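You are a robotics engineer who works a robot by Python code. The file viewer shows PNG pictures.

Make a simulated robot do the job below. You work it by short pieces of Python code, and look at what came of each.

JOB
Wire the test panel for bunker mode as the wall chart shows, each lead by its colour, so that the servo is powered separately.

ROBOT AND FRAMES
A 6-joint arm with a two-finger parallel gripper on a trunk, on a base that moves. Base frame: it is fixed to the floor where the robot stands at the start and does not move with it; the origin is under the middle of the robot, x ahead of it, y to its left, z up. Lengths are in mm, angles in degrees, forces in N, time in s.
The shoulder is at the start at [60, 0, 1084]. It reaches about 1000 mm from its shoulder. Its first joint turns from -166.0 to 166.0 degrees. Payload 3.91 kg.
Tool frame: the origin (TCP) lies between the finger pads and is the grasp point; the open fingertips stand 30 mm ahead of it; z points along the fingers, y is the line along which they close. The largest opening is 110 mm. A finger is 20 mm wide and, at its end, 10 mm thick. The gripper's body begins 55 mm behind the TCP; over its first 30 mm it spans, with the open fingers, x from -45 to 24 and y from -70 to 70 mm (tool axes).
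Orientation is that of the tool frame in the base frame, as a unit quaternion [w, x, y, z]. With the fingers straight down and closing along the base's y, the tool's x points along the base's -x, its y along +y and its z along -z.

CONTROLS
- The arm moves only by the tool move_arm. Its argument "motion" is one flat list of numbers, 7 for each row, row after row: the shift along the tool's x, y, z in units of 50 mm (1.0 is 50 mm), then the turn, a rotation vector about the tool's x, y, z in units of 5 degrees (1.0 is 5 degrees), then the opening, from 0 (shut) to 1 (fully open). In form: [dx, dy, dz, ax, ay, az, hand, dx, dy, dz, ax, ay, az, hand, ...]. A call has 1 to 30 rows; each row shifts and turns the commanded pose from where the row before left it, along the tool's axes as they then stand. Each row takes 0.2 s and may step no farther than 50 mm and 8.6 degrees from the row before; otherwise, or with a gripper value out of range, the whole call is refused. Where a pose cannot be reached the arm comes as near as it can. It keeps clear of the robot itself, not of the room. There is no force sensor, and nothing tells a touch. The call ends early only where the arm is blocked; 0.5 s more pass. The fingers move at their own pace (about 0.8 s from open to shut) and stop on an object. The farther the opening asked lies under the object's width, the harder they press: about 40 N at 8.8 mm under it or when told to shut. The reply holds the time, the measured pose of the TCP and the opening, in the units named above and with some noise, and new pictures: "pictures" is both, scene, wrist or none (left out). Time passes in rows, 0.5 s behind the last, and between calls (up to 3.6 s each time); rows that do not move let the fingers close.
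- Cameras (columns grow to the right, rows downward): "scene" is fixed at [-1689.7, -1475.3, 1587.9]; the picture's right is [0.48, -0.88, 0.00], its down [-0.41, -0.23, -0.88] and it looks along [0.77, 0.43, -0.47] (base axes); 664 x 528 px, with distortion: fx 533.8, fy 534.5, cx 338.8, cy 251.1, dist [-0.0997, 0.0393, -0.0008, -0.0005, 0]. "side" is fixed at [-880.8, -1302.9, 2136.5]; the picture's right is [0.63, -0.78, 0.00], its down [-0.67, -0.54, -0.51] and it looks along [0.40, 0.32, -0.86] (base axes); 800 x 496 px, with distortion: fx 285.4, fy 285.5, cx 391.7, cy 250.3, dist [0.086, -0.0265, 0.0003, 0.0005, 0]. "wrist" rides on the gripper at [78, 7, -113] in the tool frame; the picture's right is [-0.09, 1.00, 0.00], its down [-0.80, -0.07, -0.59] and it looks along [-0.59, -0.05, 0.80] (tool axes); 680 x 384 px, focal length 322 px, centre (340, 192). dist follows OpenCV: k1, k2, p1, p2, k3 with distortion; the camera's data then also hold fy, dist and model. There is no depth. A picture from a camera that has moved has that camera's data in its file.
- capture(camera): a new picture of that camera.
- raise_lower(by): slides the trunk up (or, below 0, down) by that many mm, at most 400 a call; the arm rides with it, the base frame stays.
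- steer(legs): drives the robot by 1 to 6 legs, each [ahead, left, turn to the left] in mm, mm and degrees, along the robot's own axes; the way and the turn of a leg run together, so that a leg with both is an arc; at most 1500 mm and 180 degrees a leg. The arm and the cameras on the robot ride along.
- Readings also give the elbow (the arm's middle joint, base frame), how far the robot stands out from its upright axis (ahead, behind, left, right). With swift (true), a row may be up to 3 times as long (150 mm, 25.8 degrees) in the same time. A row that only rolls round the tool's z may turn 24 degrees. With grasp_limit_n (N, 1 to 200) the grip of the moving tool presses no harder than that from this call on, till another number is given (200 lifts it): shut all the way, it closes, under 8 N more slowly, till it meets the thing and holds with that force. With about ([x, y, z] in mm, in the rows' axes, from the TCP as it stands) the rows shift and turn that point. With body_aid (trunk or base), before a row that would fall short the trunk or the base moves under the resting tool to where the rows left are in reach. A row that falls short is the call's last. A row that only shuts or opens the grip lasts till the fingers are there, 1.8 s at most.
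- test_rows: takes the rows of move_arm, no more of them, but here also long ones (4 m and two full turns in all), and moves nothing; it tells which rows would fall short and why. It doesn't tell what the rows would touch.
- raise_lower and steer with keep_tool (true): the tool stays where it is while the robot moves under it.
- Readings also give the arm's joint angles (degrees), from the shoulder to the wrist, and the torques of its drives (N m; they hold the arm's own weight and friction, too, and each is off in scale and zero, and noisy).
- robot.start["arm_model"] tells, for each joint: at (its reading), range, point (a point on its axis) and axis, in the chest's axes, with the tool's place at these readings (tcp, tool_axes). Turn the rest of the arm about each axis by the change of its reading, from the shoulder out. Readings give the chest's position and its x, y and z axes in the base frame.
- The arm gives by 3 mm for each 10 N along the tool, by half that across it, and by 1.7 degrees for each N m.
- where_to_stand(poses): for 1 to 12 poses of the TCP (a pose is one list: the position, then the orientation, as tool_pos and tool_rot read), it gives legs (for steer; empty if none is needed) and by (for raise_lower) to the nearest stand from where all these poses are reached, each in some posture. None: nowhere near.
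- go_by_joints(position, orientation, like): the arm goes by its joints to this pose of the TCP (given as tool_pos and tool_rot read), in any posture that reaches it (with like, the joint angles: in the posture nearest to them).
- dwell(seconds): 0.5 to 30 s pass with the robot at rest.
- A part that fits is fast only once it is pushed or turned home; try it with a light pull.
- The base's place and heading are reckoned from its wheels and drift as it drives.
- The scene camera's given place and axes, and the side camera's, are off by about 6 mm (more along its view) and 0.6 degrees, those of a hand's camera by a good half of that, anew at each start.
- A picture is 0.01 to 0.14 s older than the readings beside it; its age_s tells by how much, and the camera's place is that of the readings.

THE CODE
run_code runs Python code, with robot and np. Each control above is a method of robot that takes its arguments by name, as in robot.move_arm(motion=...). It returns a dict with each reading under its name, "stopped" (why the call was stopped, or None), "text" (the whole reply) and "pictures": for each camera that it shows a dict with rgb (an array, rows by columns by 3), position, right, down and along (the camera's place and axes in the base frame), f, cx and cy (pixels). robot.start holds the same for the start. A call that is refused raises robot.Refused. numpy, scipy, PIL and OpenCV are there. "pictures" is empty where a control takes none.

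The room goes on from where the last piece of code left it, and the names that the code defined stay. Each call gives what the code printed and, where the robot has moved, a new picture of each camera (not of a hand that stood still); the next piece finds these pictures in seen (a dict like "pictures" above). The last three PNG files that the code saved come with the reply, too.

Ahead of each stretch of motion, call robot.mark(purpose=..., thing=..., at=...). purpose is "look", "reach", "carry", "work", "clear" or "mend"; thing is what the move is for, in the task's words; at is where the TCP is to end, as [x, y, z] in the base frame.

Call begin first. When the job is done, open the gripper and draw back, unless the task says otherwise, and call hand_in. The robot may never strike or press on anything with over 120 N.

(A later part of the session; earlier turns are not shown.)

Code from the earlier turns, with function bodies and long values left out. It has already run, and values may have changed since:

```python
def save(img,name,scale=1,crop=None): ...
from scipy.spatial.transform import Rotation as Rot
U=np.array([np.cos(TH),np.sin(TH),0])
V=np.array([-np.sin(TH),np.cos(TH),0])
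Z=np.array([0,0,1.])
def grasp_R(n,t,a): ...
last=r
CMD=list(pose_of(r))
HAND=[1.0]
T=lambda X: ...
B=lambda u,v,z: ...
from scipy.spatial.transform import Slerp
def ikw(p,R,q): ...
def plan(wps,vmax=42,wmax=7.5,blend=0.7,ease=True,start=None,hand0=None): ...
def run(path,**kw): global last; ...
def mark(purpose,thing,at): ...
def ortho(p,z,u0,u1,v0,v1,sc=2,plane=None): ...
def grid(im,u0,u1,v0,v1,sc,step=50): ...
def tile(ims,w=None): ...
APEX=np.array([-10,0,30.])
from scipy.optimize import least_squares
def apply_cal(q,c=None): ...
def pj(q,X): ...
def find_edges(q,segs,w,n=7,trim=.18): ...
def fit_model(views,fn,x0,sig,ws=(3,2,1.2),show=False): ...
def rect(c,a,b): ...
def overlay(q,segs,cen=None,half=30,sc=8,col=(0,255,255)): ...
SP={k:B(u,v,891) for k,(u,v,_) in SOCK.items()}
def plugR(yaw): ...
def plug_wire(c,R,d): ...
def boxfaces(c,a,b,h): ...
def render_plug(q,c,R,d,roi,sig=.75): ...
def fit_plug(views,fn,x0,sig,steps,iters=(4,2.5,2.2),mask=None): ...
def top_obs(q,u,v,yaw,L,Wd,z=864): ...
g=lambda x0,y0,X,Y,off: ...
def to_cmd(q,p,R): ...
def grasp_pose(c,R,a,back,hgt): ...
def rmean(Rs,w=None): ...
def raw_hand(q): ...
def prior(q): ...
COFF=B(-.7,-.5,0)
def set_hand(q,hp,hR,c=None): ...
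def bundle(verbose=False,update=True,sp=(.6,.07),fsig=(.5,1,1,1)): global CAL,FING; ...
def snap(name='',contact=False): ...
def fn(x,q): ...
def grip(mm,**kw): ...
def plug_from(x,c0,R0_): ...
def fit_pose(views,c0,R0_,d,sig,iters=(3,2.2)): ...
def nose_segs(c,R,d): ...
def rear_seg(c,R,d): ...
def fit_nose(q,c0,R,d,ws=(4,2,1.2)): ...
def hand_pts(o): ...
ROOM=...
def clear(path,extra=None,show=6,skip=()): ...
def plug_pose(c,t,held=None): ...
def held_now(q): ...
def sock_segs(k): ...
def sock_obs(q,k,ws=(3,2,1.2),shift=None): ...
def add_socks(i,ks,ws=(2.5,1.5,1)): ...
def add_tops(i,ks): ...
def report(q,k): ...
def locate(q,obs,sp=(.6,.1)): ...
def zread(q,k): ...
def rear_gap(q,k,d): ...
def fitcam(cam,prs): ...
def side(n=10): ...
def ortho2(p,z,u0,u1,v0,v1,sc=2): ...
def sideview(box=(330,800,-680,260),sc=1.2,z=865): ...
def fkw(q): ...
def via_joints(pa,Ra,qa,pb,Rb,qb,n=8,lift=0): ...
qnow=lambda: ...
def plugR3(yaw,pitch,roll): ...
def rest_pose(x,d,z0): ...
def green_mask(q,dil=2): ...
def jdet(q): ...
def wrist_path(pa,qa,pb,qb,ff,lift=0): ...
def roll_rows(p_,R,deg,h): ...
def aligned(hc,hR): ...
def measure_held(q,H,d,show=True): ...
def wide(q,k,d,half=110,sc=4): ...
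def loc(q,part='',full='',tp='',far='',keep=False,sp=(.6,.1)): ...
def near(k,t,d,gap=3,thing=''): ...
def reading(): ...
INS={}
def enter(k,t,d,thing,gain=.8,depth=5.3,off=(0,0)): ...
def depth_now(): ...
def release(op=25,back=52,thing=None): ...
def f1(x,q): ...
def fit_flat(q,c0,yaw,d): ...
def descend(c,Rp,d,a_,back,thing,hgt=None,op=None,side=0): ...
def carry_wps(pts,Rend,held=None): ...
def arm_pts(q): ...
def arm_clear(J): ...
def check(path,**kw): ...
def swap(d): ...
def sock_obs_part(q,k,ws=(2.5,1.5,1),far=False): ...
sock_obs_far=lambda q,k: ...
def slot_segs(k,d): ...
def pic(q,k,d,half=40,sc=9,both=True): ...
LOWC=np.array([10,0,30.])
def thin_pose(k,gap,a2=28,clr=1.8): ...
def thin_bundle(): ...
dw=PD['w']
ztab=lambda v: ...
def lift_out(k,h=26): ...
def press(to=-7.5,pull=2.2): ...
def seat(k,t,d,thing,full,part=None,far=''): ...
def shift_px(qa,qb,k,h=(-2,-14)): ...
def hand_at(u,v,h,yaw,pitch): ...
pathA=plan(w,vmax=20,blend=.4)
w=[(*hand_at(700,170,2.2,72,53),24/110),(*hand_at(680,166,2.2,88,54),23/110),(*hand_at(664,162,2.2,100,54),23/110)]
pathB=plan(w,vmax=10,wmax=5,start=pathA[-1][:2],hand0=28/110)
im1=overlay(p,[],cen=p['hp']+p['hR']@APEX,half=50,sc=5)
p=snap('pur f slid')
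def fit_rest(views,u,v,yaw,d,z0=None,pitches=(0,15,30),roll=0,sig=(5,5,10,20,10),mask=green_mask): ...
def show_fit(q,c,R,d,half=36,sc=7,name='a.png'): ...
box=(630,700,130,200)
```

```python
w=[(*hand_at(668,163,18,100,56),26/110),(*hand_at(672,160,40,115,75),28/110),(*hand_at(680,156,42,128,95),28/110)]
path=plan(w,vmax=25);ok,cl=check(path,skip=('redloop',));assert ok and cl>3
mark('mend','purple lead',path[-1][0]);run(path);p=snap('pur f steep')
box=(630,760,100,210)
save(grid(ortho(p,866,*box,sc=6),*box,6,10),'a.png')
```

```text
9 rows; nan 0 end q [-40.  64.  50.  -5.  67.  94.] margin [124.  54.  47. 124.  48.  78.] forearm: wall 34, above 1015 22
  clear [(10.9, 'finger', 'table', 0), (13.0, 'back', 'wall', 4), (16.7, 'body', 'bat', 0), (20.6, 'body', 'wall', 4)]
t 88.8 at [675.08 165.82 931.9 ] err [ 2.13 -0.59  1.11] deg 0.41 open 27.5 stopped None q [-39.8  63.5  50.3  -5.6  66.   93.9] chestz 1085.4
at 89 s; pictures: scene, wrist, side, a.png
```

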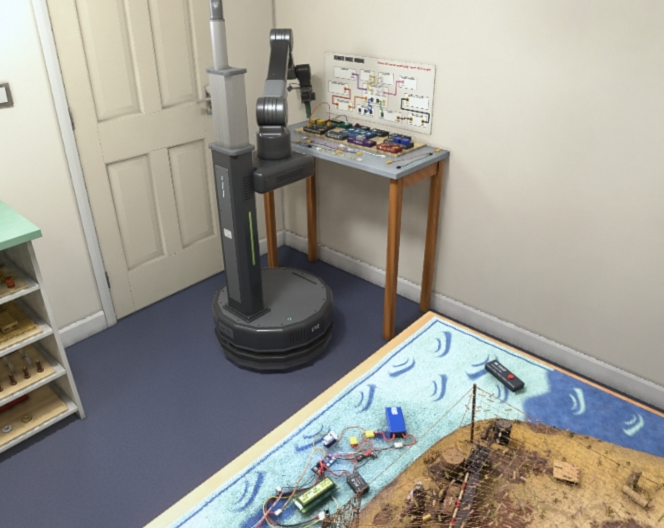

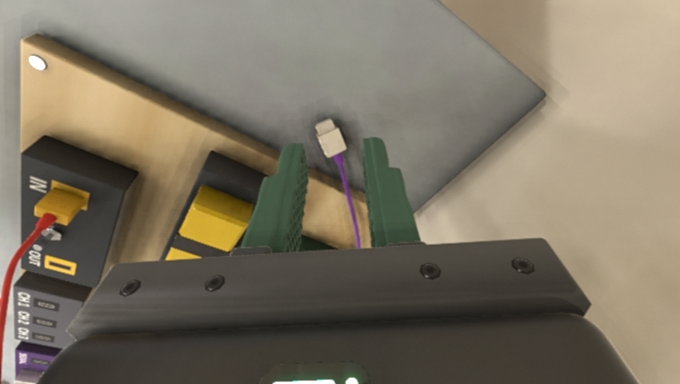

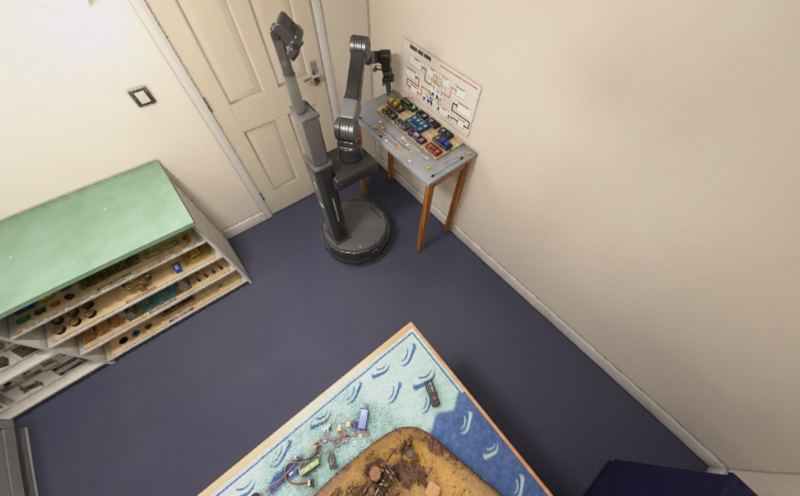

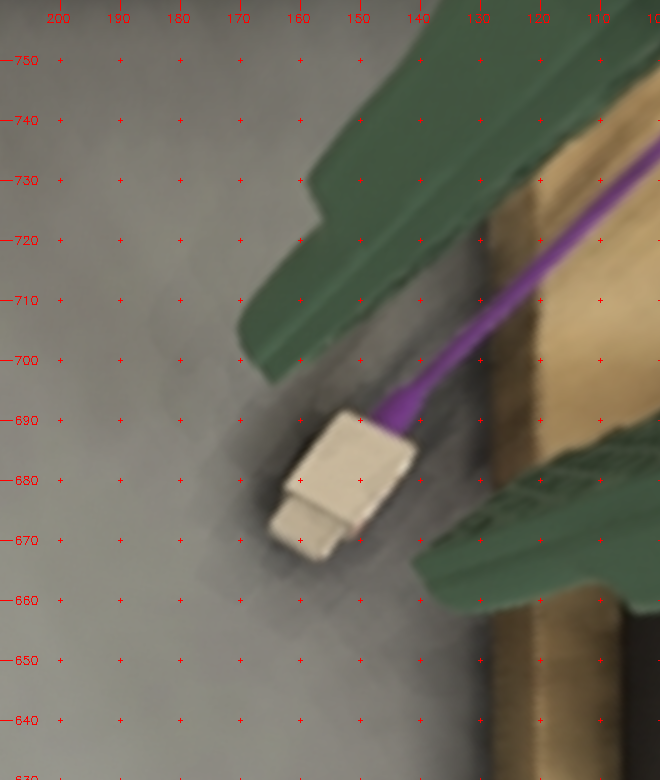

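```python
c,Rp=fit_rest([p],676,157,146,dw,pitches=(3,12))
yaw=np.degrees(np.arctan2(Rp[:,0]@V,Rp[:,0]@U));ap=T(c-13*Rp[:,0]);print(yaw,ap)
w=[(*hand_at(ap[0],ap[1],16,yaw,88),22/110),(*hand_at(ap[0],ap[1],1.6,yaw,88),22/110,.5)]
path=plan(w,vmax=18,blend=.4);ok,cl=check(path,skip=('redloop',));assert ok and cl>1
mark('mend','purple lead',path[-1][0]);run(path);grip(0);p=snap('pur f steep shut');im1=overlay(p,[],cen=p['hp']+p['hR']@APEX,half=45,sc=5)
assert 10<last['opening']<14
w=[(*hand_at(ap[0]-5,ap[1]+10,3.5,yaw-25,88),0),(*hand_at(668,165,3,78,88),0),(*hand_at(668,165,1.4,78,88),0)]
path=plan(w,vmax=14,wmax=7.5);ok,cl=check(path,skip=('redloop',));assert ok and cl>1
run(path);p=snap('pur f turned');save(tile([im1,overlay(p,[],cen=p['hp']+p['hR']@APEX,half=45,sc=5)]),'a.png')
```

```text
[674.42 157.04 145.05  11.73  18.09] 7.19
[674.77 156.58 146.36  12.99   8.6 ] 8.53
145.05134420070874 [684.86 149.74 868.19]
5 rows; nan 0 end q [-37.  67.  49.   2.  65.  71.] margin [125.  51.  46. 160.  49.  84.] forearm: wall 56, above 1015 31
  clear [(1.5, 'finger', 'table', 4), (8.9, 'finger', 'board', 4), (11.5, 'finger', 'batmod', 4), (17.1, 'back', 'wall', 4)]
t 90.3 at [676.66 155.1  892.9 ] err [-1.57 -0.27  1.22] deg 0.21 open 22.6 stopped None q [-36.7  66.6  49.1   2.1  64.7  70.5] chestz 1085.4
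t 91.0 at [677.   155.39 892.7 ] err [-1.22  0.02  1.02] deg 0.15 open 13.4 stopped None q [-36.7  66.7  48.9   2.1  64.9  70.6] chestz 1085.4
11 rows; nan 0 end q [-39.  66.  50.   1.  62. 140.] margin [125.  51.  46. 162.  50.  32.] forearm: wall 57, above 1015 30
  clear [(1.4, 'finger', 'table', 10), (14.8, 'finger', 'board', 0), (15.8, 'back', 'wall', 1), (17.6, 'finger', 'batmod', 0)]
t 93.7 at [672.02 174.56 891.6 ] err [1.46 0.31 0.04] deg 0.11 open 13.4 stopped None q [-38.5  66.5  49.7   1.4  62.2 139.7] chestz 1085.4
at 94 s; pictures: scene, wrist, side, a.png
```

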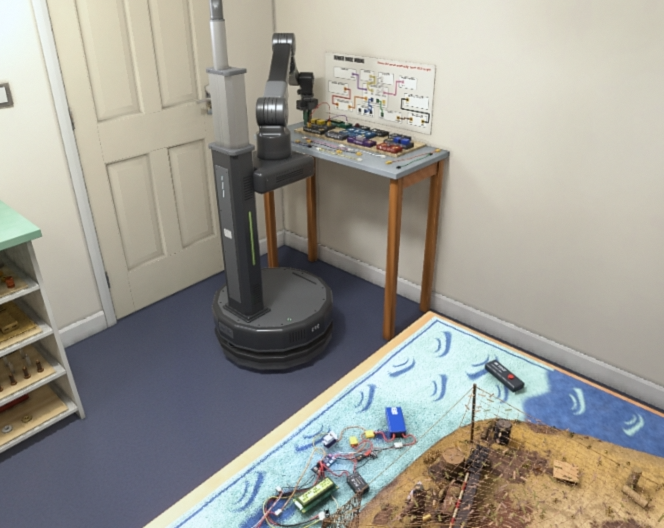

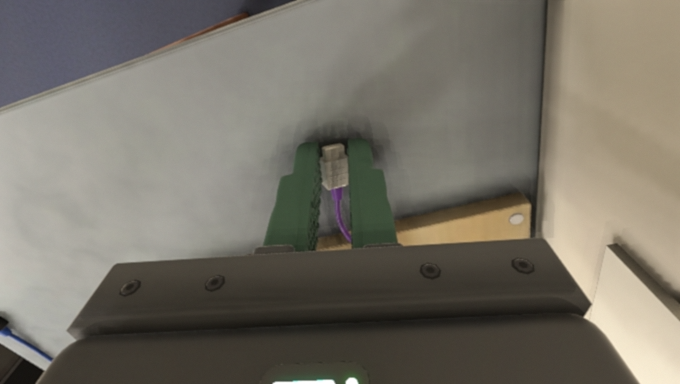

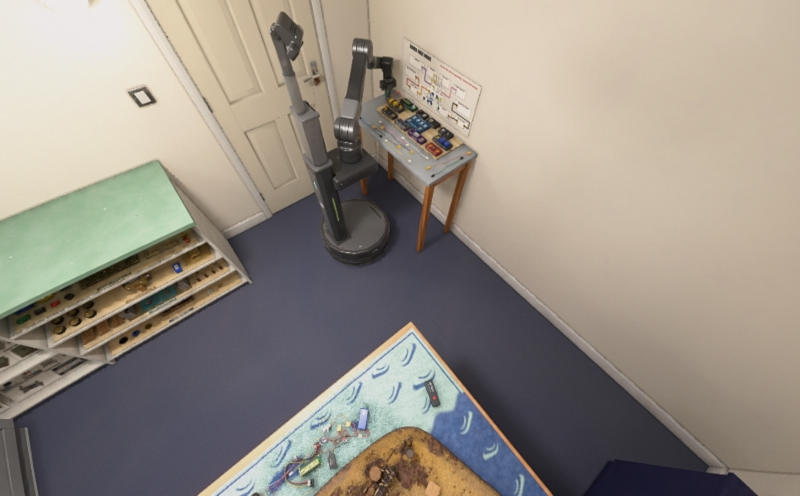

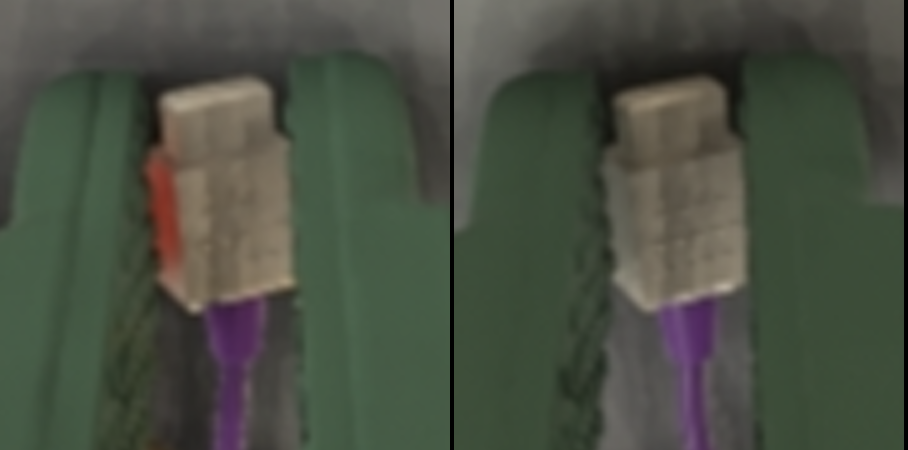

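```python
w=[(*hand_at(668,165,1.4,82,70),17.5/110),(*hand_at(668,165,1.4,85,54),17.5/110)]
pre=[(CMD[0].copy(),CMD[1].copy(),17.5/110)]*2
path=pre+plan(w,vmax=14,wmax=6,hand0=17.5/110);ok,cl=check(path,skip=('redloop',));assert ok and cl>1
mark('mend','purple lead',path[-1][0]);run(path);p=snap('pur f leaned')
box=(640,700,140,200)
save(tile([grid(ortho(p,867,*box,sc=8),*box,8,10),overlay(p,[],cen=p['hp']+p['hR']@APEX,half=40,sc=7)]),'a.png')
```

```text
9 rows; nan 0 end q [-28.  62.  62.  45.  45.  93.] margin [125.  52.  48. 119.  53.  32.] forearm: wall 63, above 1015 9
  clear [(1.0, 'finger', 'table', 3), (4.9, 'body', 'bat', 8), (17.4, 'body', 'batmod', 8), (18.6, 'body', 'disp', 8)]
Traceback (most recent call last):
  File "code66", line 4, in <module>
    path=pre+plan(w,vmax=14,wmax=6,hand0=17.5/110);ok,cl=check(path,skip=('redloop',));assert ok and cl>1
                                                                                              ^^^^^^^^^^^
AssertionError
at 94 s; pictures: none, as the robot has not moved
```

```python
mark('mend','purple lead',path[-1][0]);run(path);p=snap('pur f leaned')
box=(640,700,140,200)
save(tile([grid(ortho(p,867,*box,sc=8),*box,8,10),overlay(p,[],cen=p['hp']+p['hR']@APEX,half=40,sc=7)]),'a.png')
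```

```text
t 95.9 at [669.54 154.37 892.1 ] err [ 1.67 -1.62  0.73] deg 0.41 open 17.7 stopped None q [-27.6  61.4  61.6  44.3  44.9  93.3] chestz 1083.6
at 97 s; pictures: scene, wrist, side, a.png
```

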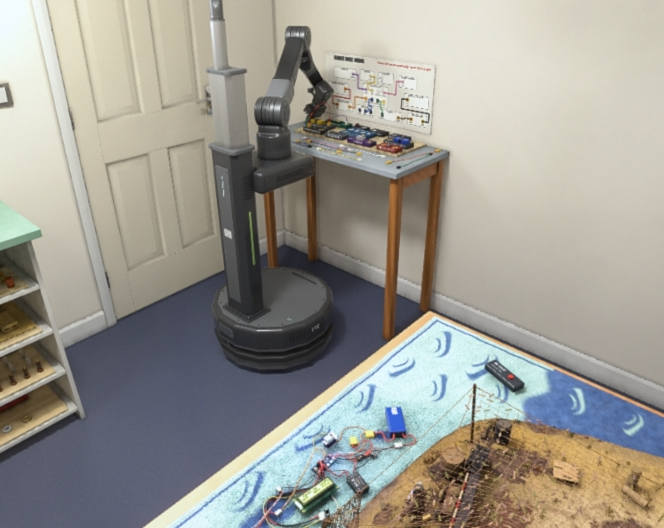

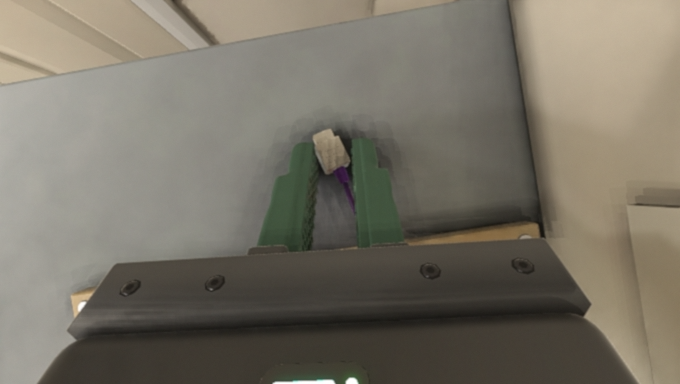

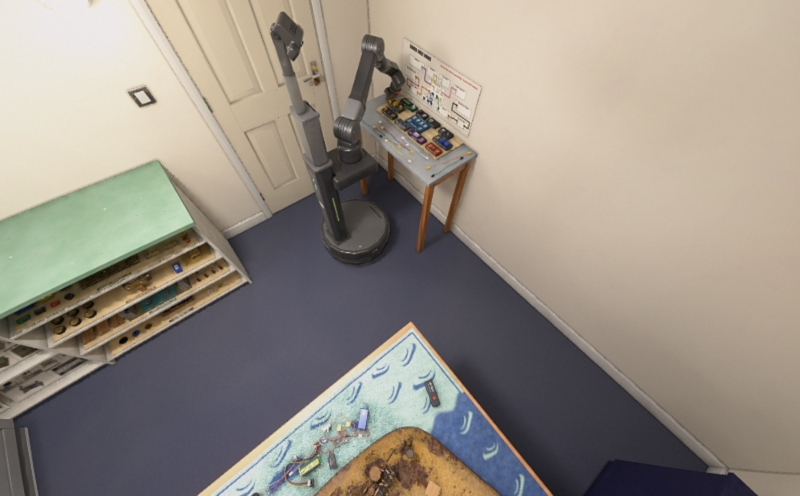

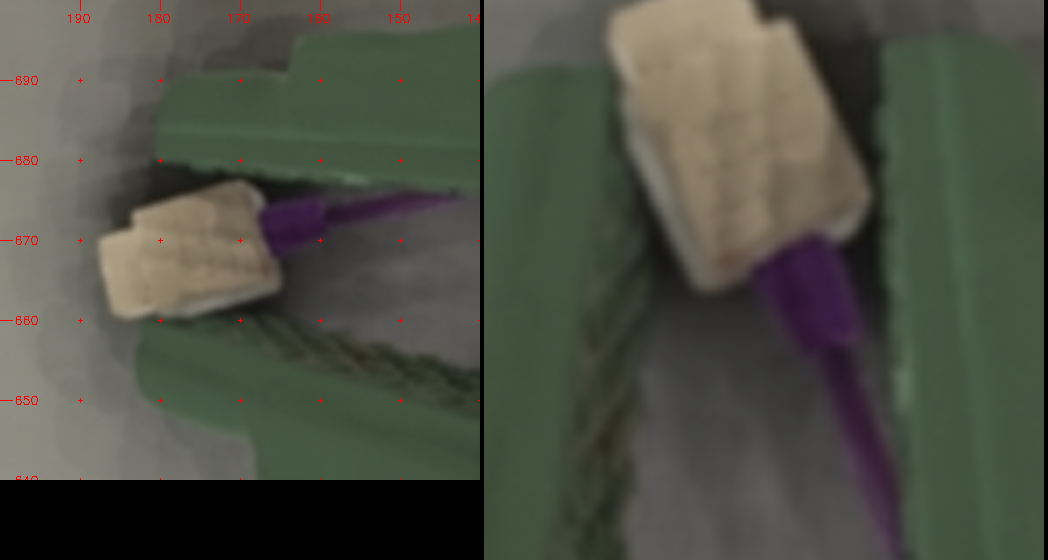

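```python
c,Rp=fit_rest([p],667,182,104,dw,pitches=(2,10,20),roll=10,mask=lambda q:green_mask(q,1))
show_fit(p,c,Rp,dw,28,10)
for roll in(5,10,15):
    Rq=plugR3(102,10,roll);pg,Rg=grasp_pose(c,Rq,45,13.5,-3.5);print(roll,clear([(pg,Rg,20/110)],skip=('redloop',),show=4),arm_clear([ikw(pg,Rg,qnow())[0]]))
```

```text
[666.74 180.94 105.57  15.86  10.74] 11.50
[666.73 180.96 105.58  17.83  10.76] 11.44
[666.73 180.99 105.52  20.71  10.62] 11.33
5 [(2.2, 'finger', 'table', 0), (5.8, 'wrist', 'wall', 0), (10.3, 'back', 'wall', 0), (10.8, 'body', 'bat', 0)] forearm: wall 14, above 1015 13
10 [(-11.6, 'wrist', 'wall', 0), (0.5, 'finger', 'table', 0), (3.1, 'back', 'wall', 0), (12.6, 'body', 'bat', 0)] forearm: wall -0, above 1015 11
15 [(-28.4, 'wrist', 'wall', 0), (-4.3, 'back', 'wall', 0), (-1.1, 'finger', 'table', 0), (13.2, 'body', 'wall', 0)] forearm: wall -14, above 1015 8
at 97 s; pictures: a.png
```

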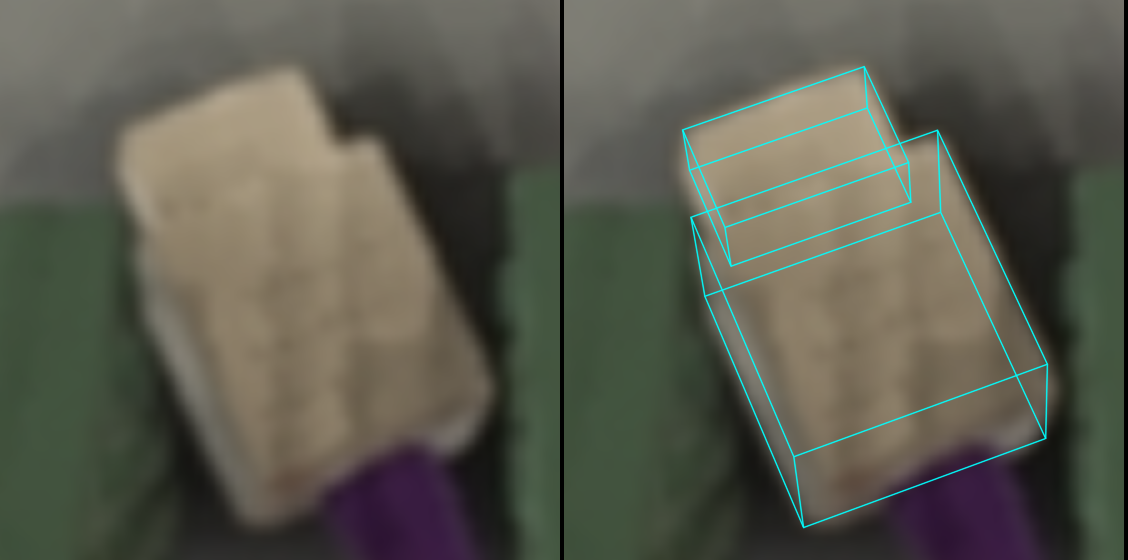

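```python
def corner(d,name):
    # name: part b/n, f/r, l/r, t/b
    part,fr,lr,tb=name
    if part=='b': return np.array([0 if fr=='f' else -d['L'],d['W']/2*(1 if lr=='l' else -1),d['Tk']/2*(1 if tb=='t' else -1)])
    return np.array([d['l'] if fr=='f' else 0,d['w']/2*(1 if lr=='l' else -1),d['t']/2*(1 if tb=='t' else -1)])
def crop2uv(q,cen,half,sc):
    cc=pj(q,cen)[0];x0,y0=int(cc[0]-half),int(cc[1]-half);return lambda X,Y:np.array([x0+(X-(sc-1)/2)/sc,y0+(Y-(sc-1)/2)/sc])
def pnp_rest(q,pts,conv,d,x0,z0):
    L_=np.array([corner(d,k) for k in pts]);UV=np.array([conv(*v) for v in pts.values()])
    def res(x):
        c,R,_=rest_pose(x,d,z0);return (pj(q,c+L_@R.T)-UV).ravel()
    o=least_squares(res,x0);print(o.x,'res',np.abs(o.fun).max().round(2),'sd',np.sqrt(np.diag(np.linalg.inv(o.jac.T@o.jac)))*.5);return rest_pose(o.x,d,z0)[:2],o.x
conv=crop2uv(p,c-5*Rp[:,0],28,10)
(c,Rp),x=pnp_rest(p,dict(nflt=(122,132),nfrt=(302,66),bfrt=(382,138),brrt=(496,392),brlt=(272,505),brlb=(243,528),brrb=(466,447),bflb=(134,282)),conv,dw,[667,181,105,10,15],ztab(170))
show_fit(p,c,Rp,dw,28,10)
```

```text
[666.78 180.84 105.87   4.61  16.51] res 0.87 sd [0.1  0.1  0.5  1.49 1.54]
at 97 s; pictures: a.png
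```

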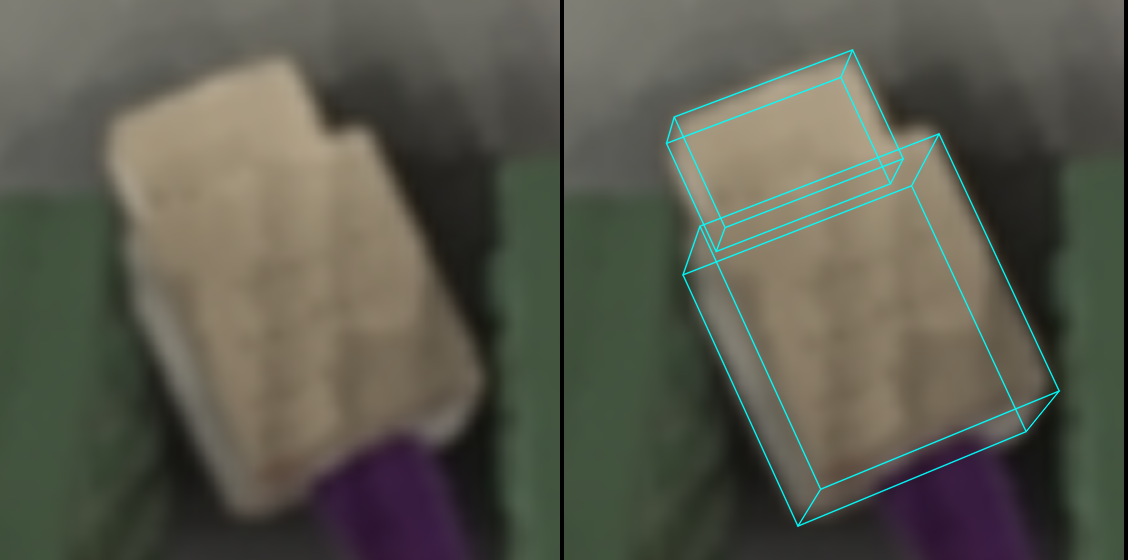

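```python
Rq=plugR3(103,5,3);pg,Rg=grasp_pose(c,Rq,47,14.9,-5.6);print('apex',T(pg+Rg@APEX))
pc=pg+.5*(p['cp']-p['hp'])-.5*COFF
path=plan([(pc,Rg,19.5/110)],vmax=10,wmax=5,blend=.4);ok,cl=check(path,skip=('redloop',));assert ok and cl>.3
mark('reach','purple lead',pg);run(path);p=snap('pur f down2')
cen=p['hp']+p['hR']@np.array([-2,0,33.]);conv=crop2uv(p,cen,28,10)
save(tile([overlay(p,S,cen=cen,half=28,sc=10) for S in([],plug_wire(c,Rp,dw))]),'a.png');print(last['joint torques'])
```

```text
apex [669.94 165.84 861.3 ]
5 rows; nan 0 end q [-26.  67.  50.  43.  64.  84.] margin [137.  51.  48. 120.  51.  80.] forearm: wall 12, above 1015 5
  clear [(0.4, 'finger', 'table', 4), (3.4, 'body', 'bat', 4), (6.6, 'wrist', 'wall', 4), (9.1, 'back', 'wall', 4)]
t 98.7 at [674.77 153.94 889.4 ] err [ 0.81 -2.49 -1.58] deg 0.24 open 19.5 stopped None q [-25.3  66.6  50.6  43.   63.9  83. ] chestz 1083.6
[-0.24, -30.74, 1.02, -6.28, -0.39, -0.05, -0.16]
at 99 s; pictures: scene, wrist, side, a.png
```

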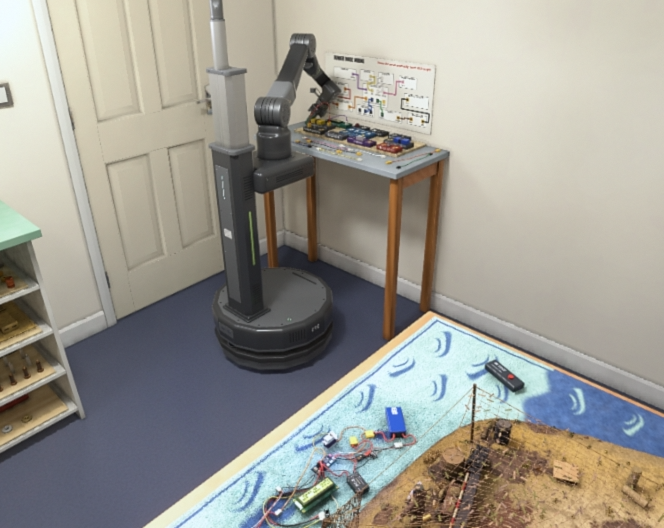

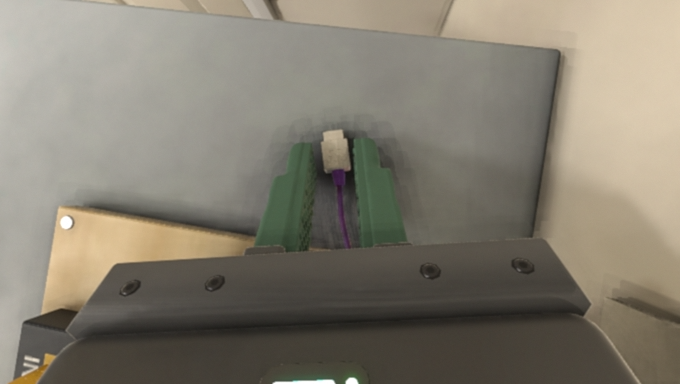

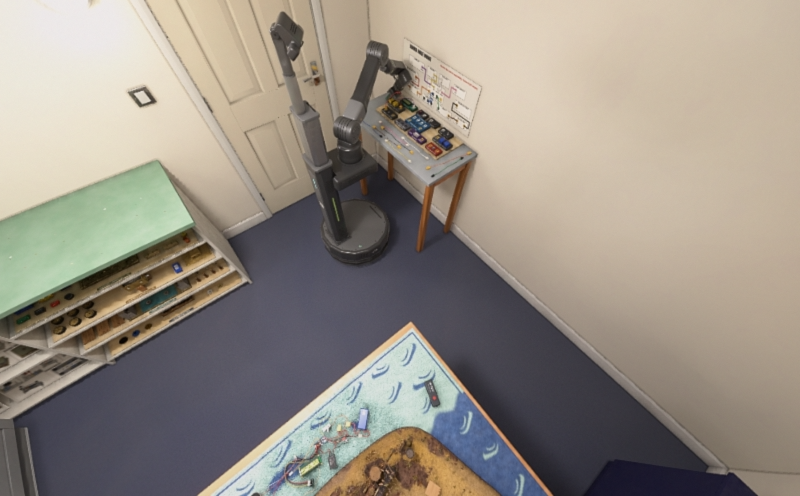

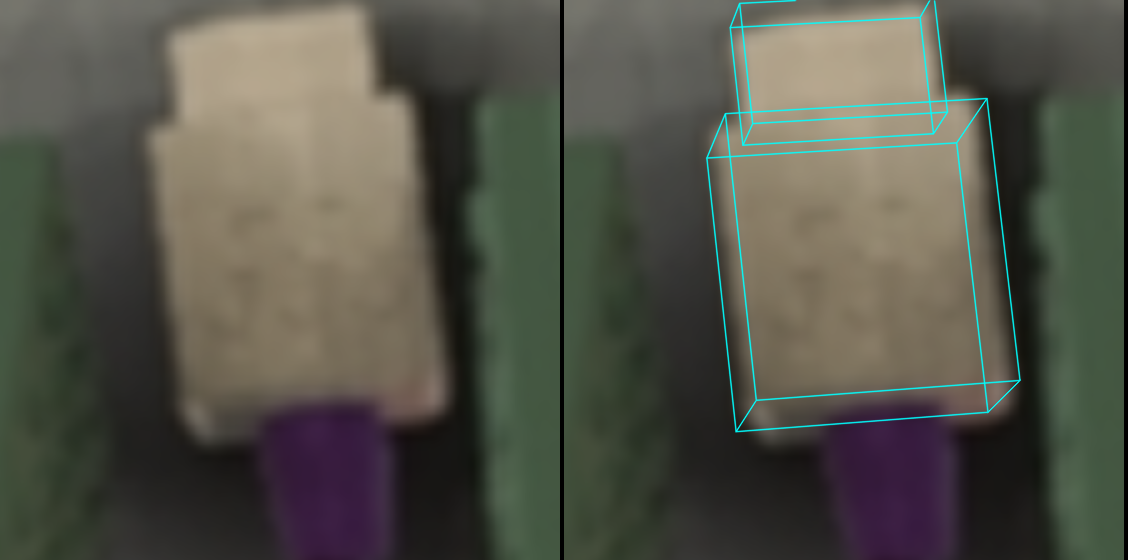

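```python
(c,Rp),x=pnp_rest(p,dict(nflt=(168,35),nfrt=(365,3),bflt=(150,128),bfrt=(412,93),brrt=(448,378),brlt=(181,403),brlb=(203,448),brrb=(443,420)),conv,dw,[667,181,105,5,0],ztab(170))
hc,hR=p['hR'].T@(c-p['hp']),p['hR'].T@Rp;H0=aligned(hc,hR);print(hc,Rot.from_matrix(H0[1].T@hR).as_rotvec(degrees=True),'clear',(hc-LOWC)@hR[:,0],'apex',T(p['hp']+p['hR']@APEX))
clr=(hc-LOWC)@hR[:,0]
if clr<.4 or clr>1.3:
    dn=clr-.7;run([(CMD[0]+Rp[:,0]*dn*[1,1,0],CMD[1],HAND[0])]);H0=(H0[0]-H0[1][:,0]*dn,H0[1])
grip(0);p=snap('pur f shut');HELD=measure_held(p,H0,dw)
```

```text
[666.96 180.27 107.2   10.76   4.84] res 0.85 sd [0.11 0.12 0.6  1.45 1.66]
[ 4.64  0.29 36.49] [1.1  0.04 3.68] clear 1.3736649802734013 apex [669.94 165.02 860.42]
t 99.4 at [674.32 154.97 890.3 ] err [ 0.56 -2.1  -0.68] deg 0.38 open 19.4 stopped None q [-25.5  66.7  50.4  43.   63.8  83.2] chestz 1083.6
t 99.9 at [674.47 155.21 890.2 ] err [ 0.71 -1.86 -0.78] deg 0.23 open 11.9 stopped None q [-25.5  66.8  50.3  42.9  63.9  83.4] chestz 1083.6
nose [-0.28 -0.37 10.39] e 0.07 rear [-0.65]
held [ 4.02  0.27 35.77] a=40.9 finger clearance 0.4
at 100 s; pictures: scene, wrist, side, a.png
```

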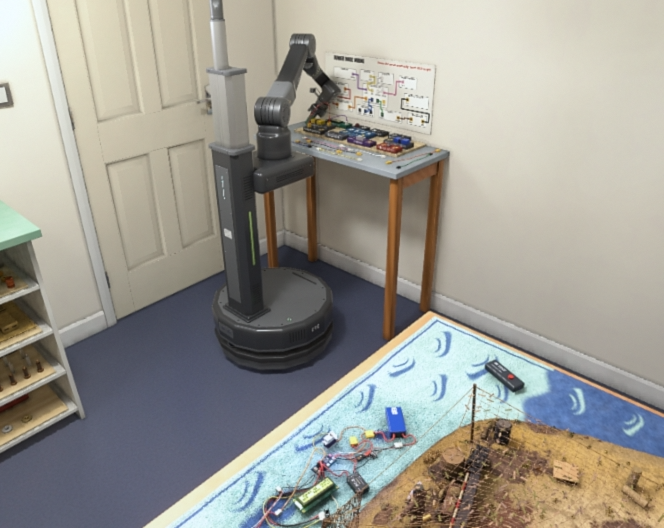

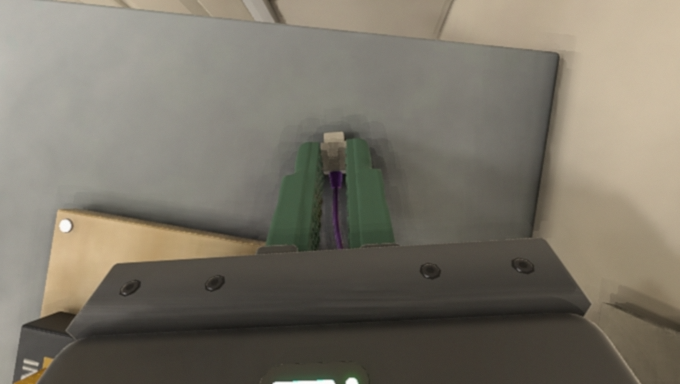

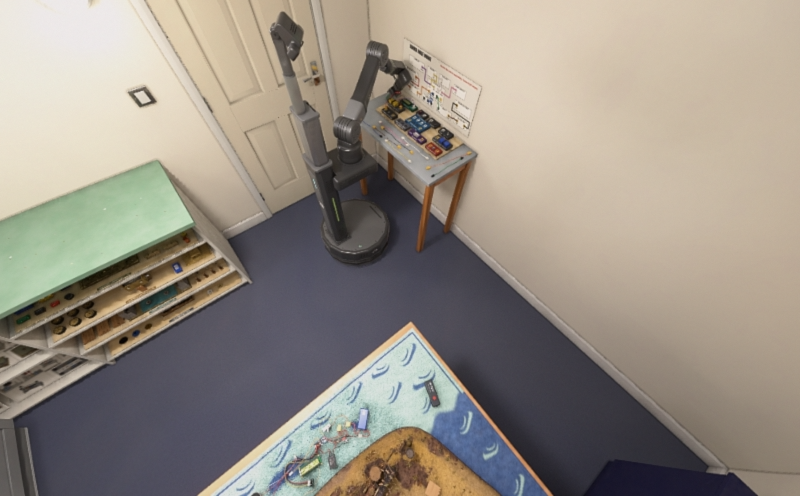

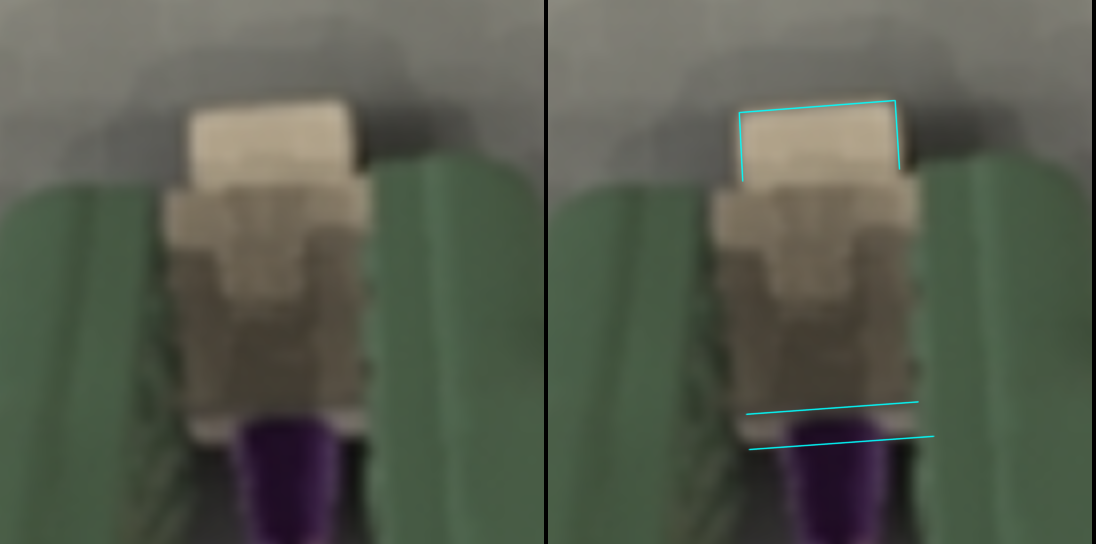

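```python
def set_a(H,a_new,d):
    """change the believed pitch in the grip, keeping the nose's tip"""
    n=H[1][:,0];a0=np.degrees(np.arctan2(n[0],n[2]));Rn=Rot.from_euler('y',a_new-a0,degrees=True).as_matrix()@H[1]
    return H[0]+d['l']*(n-Rn[:,0]),Rn
HELD=set_a(HELD,42.5,dw)
def yp(yaw,pitch): return grasp_R(plugR(yaw)[:,0],Z,pitch)
def wp(u,v,z,yaw,pitch,*sp): 
    R=yp(yaw,pitch);return (B(u,v,z)-R@HELD[0]-COFF,R,None,*sp)
a,R=plug_pose(SP['LCD']+28*Z,-V)
w=[wp(662,178,900,102,58),wp(655,165,975,115,78),wp(655,105,1045,145,92),wp(655,0,1062,195,104),wp(658,-95,1015,245,120),(a-COFF+22*Z,R,None),(a-COFF,R,None,.5)]
path=plan(w,vmax=38,wmax=8);ok,cl=check(path[1:],show=6);assert ok and check(path[1:],skip=('redloop',))[1]>6
mark('carry','purple lead',a);run(path);p=snap('pur LCD hover2')
loc(p,full='LCD IR POWER SENS',keep=True);report(p,'LCD')
save(wide(p,'LCD',dw,90,4),'a.png')
```

```text
26 rows; nan 0 end q [   5.   54.   68.   46.   70. -117.] margin [129.  58.  48. 118.  38.  55.] forearm: wall 28, above 1015 52
  clear [(-10.4, 'back', 'redloop', 0), (-2.4, 'body', 'redloop', 0), (21.2, 'back', 'wall', 0), (27.0, 'wrist', 'redloop', 0), (27.6, 'finger', 'ctrl', 25), (28.4, 'wrist', 'wall', 0)]
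26 rows; nan 0 end q [   5.   54.   68.   46.   70. -117.] margin [129.  58.  48. 118.  38.  55.] forearm: wall 28, above 1015 52
  clear [(21.2, 'back', 'wall', 0), (27.6, 'finger', 'ctrl', 25), (28.4, 'wrist', 'wall', 0), (29.4, 'body', 'wall', 0)]
t 106.1 at [ 664.34 -163.48  948.8 ] err [ 0.76 -2.19  0.36] deg 0.07 open 11.9 stopped None q [   5.3   54.4   68.4   45.8   69.8 -117. ] chestz 1085.3
loc res {'LCD': [0.0, 0.0], 'IR': [0.0, -0.1], 'POWER': [-0.0, 0.0], 'SENS': [-0.0, 0.0]} shift [ 0.12 -0.8  -0.89]
plug-sock [ 1.46 -1.4  27.36] cmd-hand [-0.74  1.91  0.65] tilt [ 0.03  0.   -0.05] torq [-1.01, -27.49, 0.99, -5.39, -0.42, 0.25, 0.03]
at 106 s; pictures: scene, wrist, side, a.png
```

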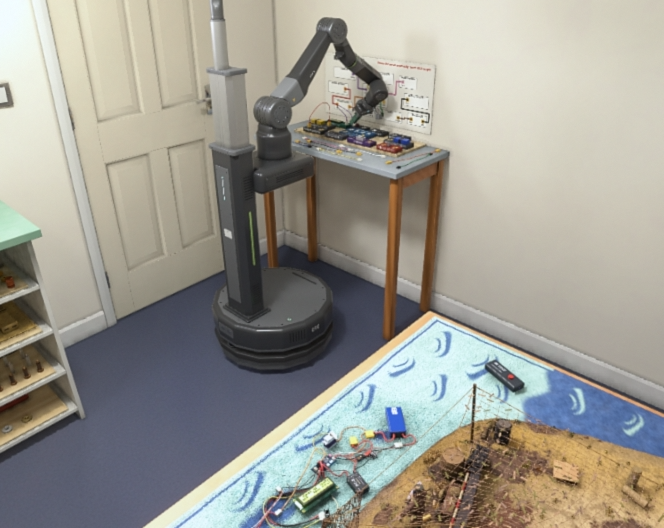

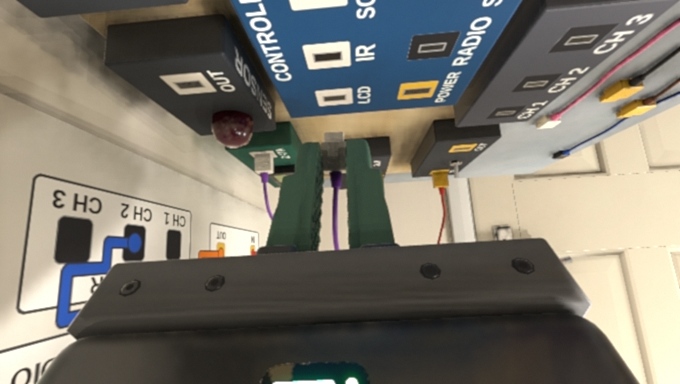

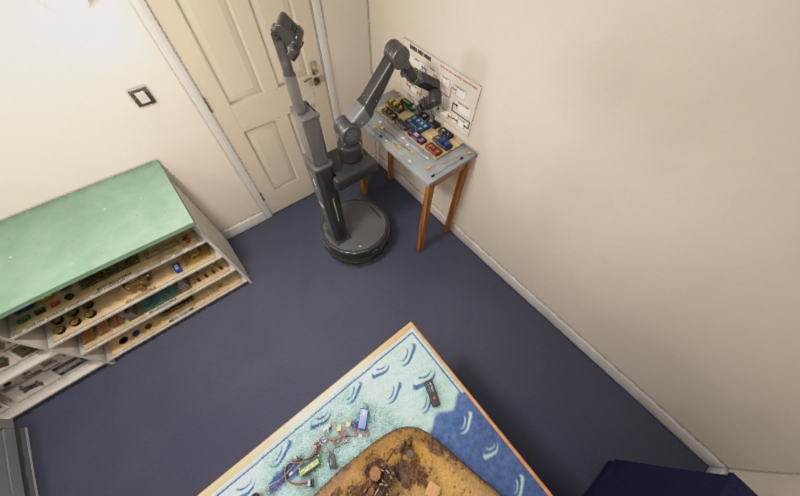

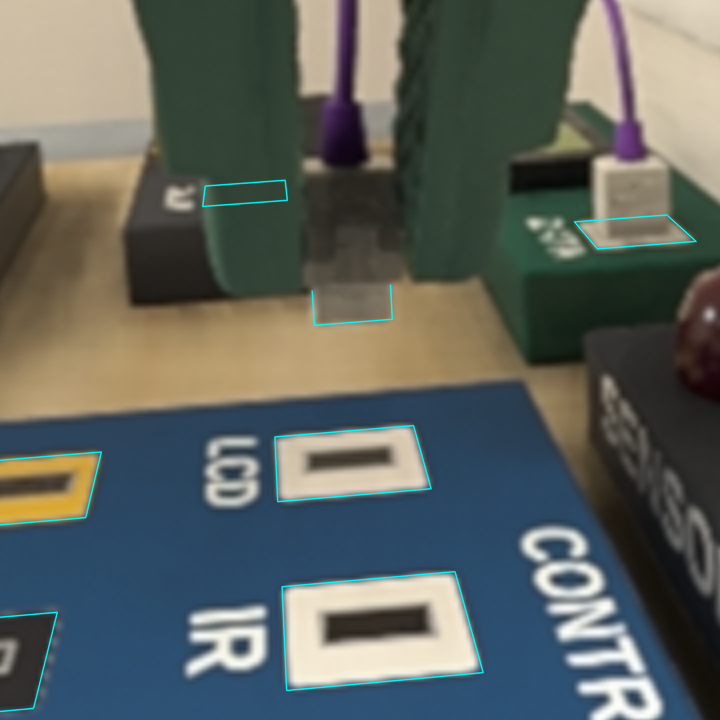

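```python
def press(to=-7.5,pull=2.7):
    pc,Rc=INS['pc'],INS['Rc'];h0=(CMD[0]-pc)[2]
    mark('work',INS['thing'],INS['a']);run([(pc+h*Z,Rc,0) for h in np.linspace(h0,to,5)[1:]]);e=depth_now();q1=snap('press',True)
    if e[2]>1.7: save(pic(q1,INS['k'],INS['d'],34,8),'a.png');print('NOT HOME');return q1,None
    hm=.5*e[2]+.05
    run([(pc+h*Z,Rc,0) for h in(to*.5+hm*.5,hm,hm+pull)]);e2=depth_now();q2=snap('pull',True)
    INS['home']=(e[2]+e2[2])/2;print('rose by %.2f'%shift_px(q1,q2,INS['k']))
    save(tile([pic(q1,INS['k'],INS['d'],30,6),pic(q2,INS['k'],INS['d'],30,6,False)]),'a.png');return q1,q2
q1,q2=seat('LCD',-V,dw,'purple lead','IR POWER SENS')
```

```text
t 106.9 at [ 662.1  -160.92  931.4 ] err [-0.03 -1.04  1.01] deg 0.27 open 11.9 stopped None q [   5.2   55.8   69.1   46.4   68.2 -118.5] chestz 1085.3
loc res {'LCD': [0.0, -0.0], 'IR': [0.0, -0.1], 'POWER': [-0.0, 0.0], 'SENS': [-0.0, 0.0]} shift [-0.93 -0.61 -0.42]
plug-sock [-1.8   0.36  9.69] cmd-hand [1.06 1.55 0.25] tilt [ 0.02  0.04 -0.13] torq [-0.96, -27.69, 1.18, -5.03, -0.33, 0.17, -0.04]
t 108.2 at [ 663.04 -162.76  926.3 ] err [-0.53 -2.59  4.1 ] deg 0.42 open 11.9 stopped None q [   5.3   56.7   68.3   46.7   68.5 -118.9] chestz 1086.5
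   plug-sock [ 0.48 -0.59  4.87] cmd 1.5 torq [ -0.56 -22.24  -3.75  -0.8   -0.7   -0.09]
t 109.2 at [ 663.32 -162.18  920.6 ] err [-0.25 -2.01  7.4 ] deg 0.82 open 11.9 stopped None q [   5.5   57.5   68.    47.2   68.5 -119.6] chestz 1085.7
   plug-sock [ 0.08  0.1  -0.2 ] cmd -7.5 torq [ -1.27 -16.41  -2.12  -1.64  -1.99  -0.07]
t 110.0 at [ 662.48 -162.99  922.2 ] err [-1.09 -2.82 -1.15] deg 0.09 open 11.6 stopped None q [   5.2   56.8   68.7   46.4   67.7 -118.9] chestz 1085.1
   plug-sock [ 0.06 -0.88  0.9 ] cmd 2.6 torq [ -2.6  -29.19  -5.7    0.43   0.67  -0.03]
rose by 0.34
at 110 s; pictures: scene, wrist, side, a.png
```

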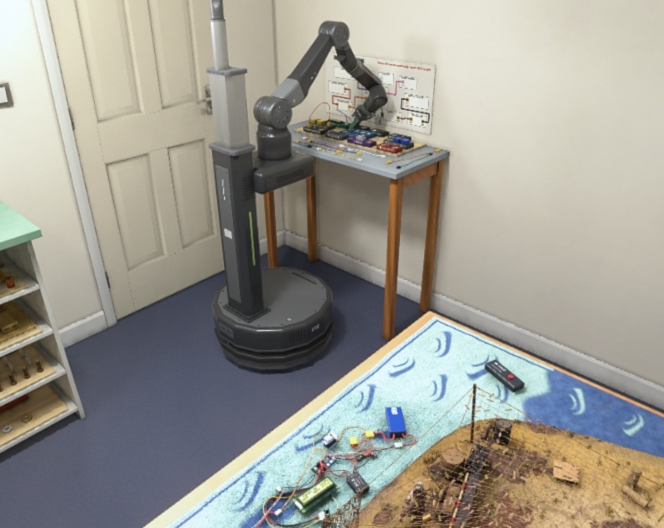

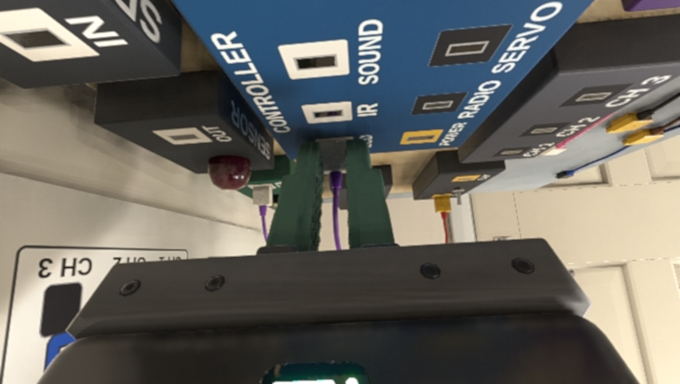

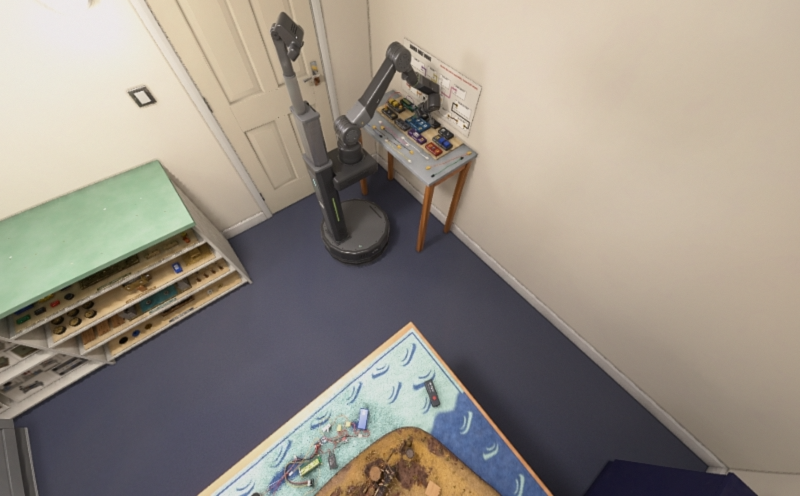

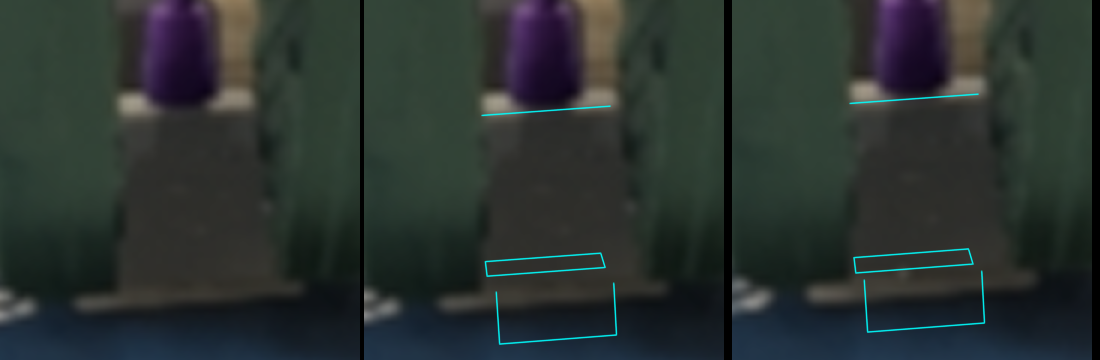

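```python
ROOM['purloop']=(650,740,-152,-40,800,1025);SOFT=['redloop','purloop']
ztab=lambda v:859.2+.004*max(v,0)
def go(path,purpose,thing,skip0=0,minc=3):
    ok,cl=check(path[skip0:],skip=SOFT,show=3);print('  soft',clear(path[skip0:],skip=[k for k in ROOM if k not in SOFT],show=3))
    assert ok and cl>minc;mark(purpose,thing,path[-1][0]);run(path)
def hover_pose(u,v,yaw,pitch=40,h=32,back=13):
    n=plugR(yaw)[:,0];R=yp(yaw,pitch);return B(u,v,ztab(v)+h)-back*n-R@APEX-COFF,R
def zoom_box(q,u,v,z=867,r=35,sc=8): 
    box=(u-r,u+r,v-r,v+r);return grid(ortho(q,z,*box,sc=sc),*box,sc,10)
ph,Rh=hover_pose(389,-424,270)
w1,Rr=release(op=22)
sl=Slerp([0,1],Rot.from_matrix([Rr,Rh]))
path=plan([(w1,Rr,None,.8),(B(600,-260,1000),sl(.15).as_matrix(),26/110),(B(430,-390,960),sl(.9).as_matrix(),None),(ph,Rh,None,.7)],vmax=42)
go(path,'reach','yellow lead',3);p=snap('yel R hover');save(zoom_box(p,389,-420),'a.png')
```

```text
t 110.8 at [ 662.58 -161.22  920.2 ] err [-0.99 -1.05 -0.85] deg 0.48 open 21.5 stopped None q [   5.2   56.9   68.8   46.8   67.5 -119.5] chestz 1085.5
14 rows; nan 0 end q [   9.   48.  133. -100.   50.    2.] margin [154.  70.  19.  64.  46.  56.] forearm: wall 75, above 1015 -16
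  clear [(31.4, 'finger', 'table', 13), (37.6, 'finger', 'horn', 6), (54.9, 'finger', 'servo', 6)]
  soft [(66.1, 'finger', 'purloop', 0), (87.7, 'body', 'purloop', 0), (112.3, 'back', 'purloop', 0)]
t 114.7 at [ 389.68 -393.72  919.  ] err [-0.02  0.22  0.86] deg 0.40 open 26.0 stopped None q [   9.3   47.8  133.6 -101.2   50.3    2.3] chestz 1086.2
at 115 s; pictures: scene, wrist, side, a.png
```

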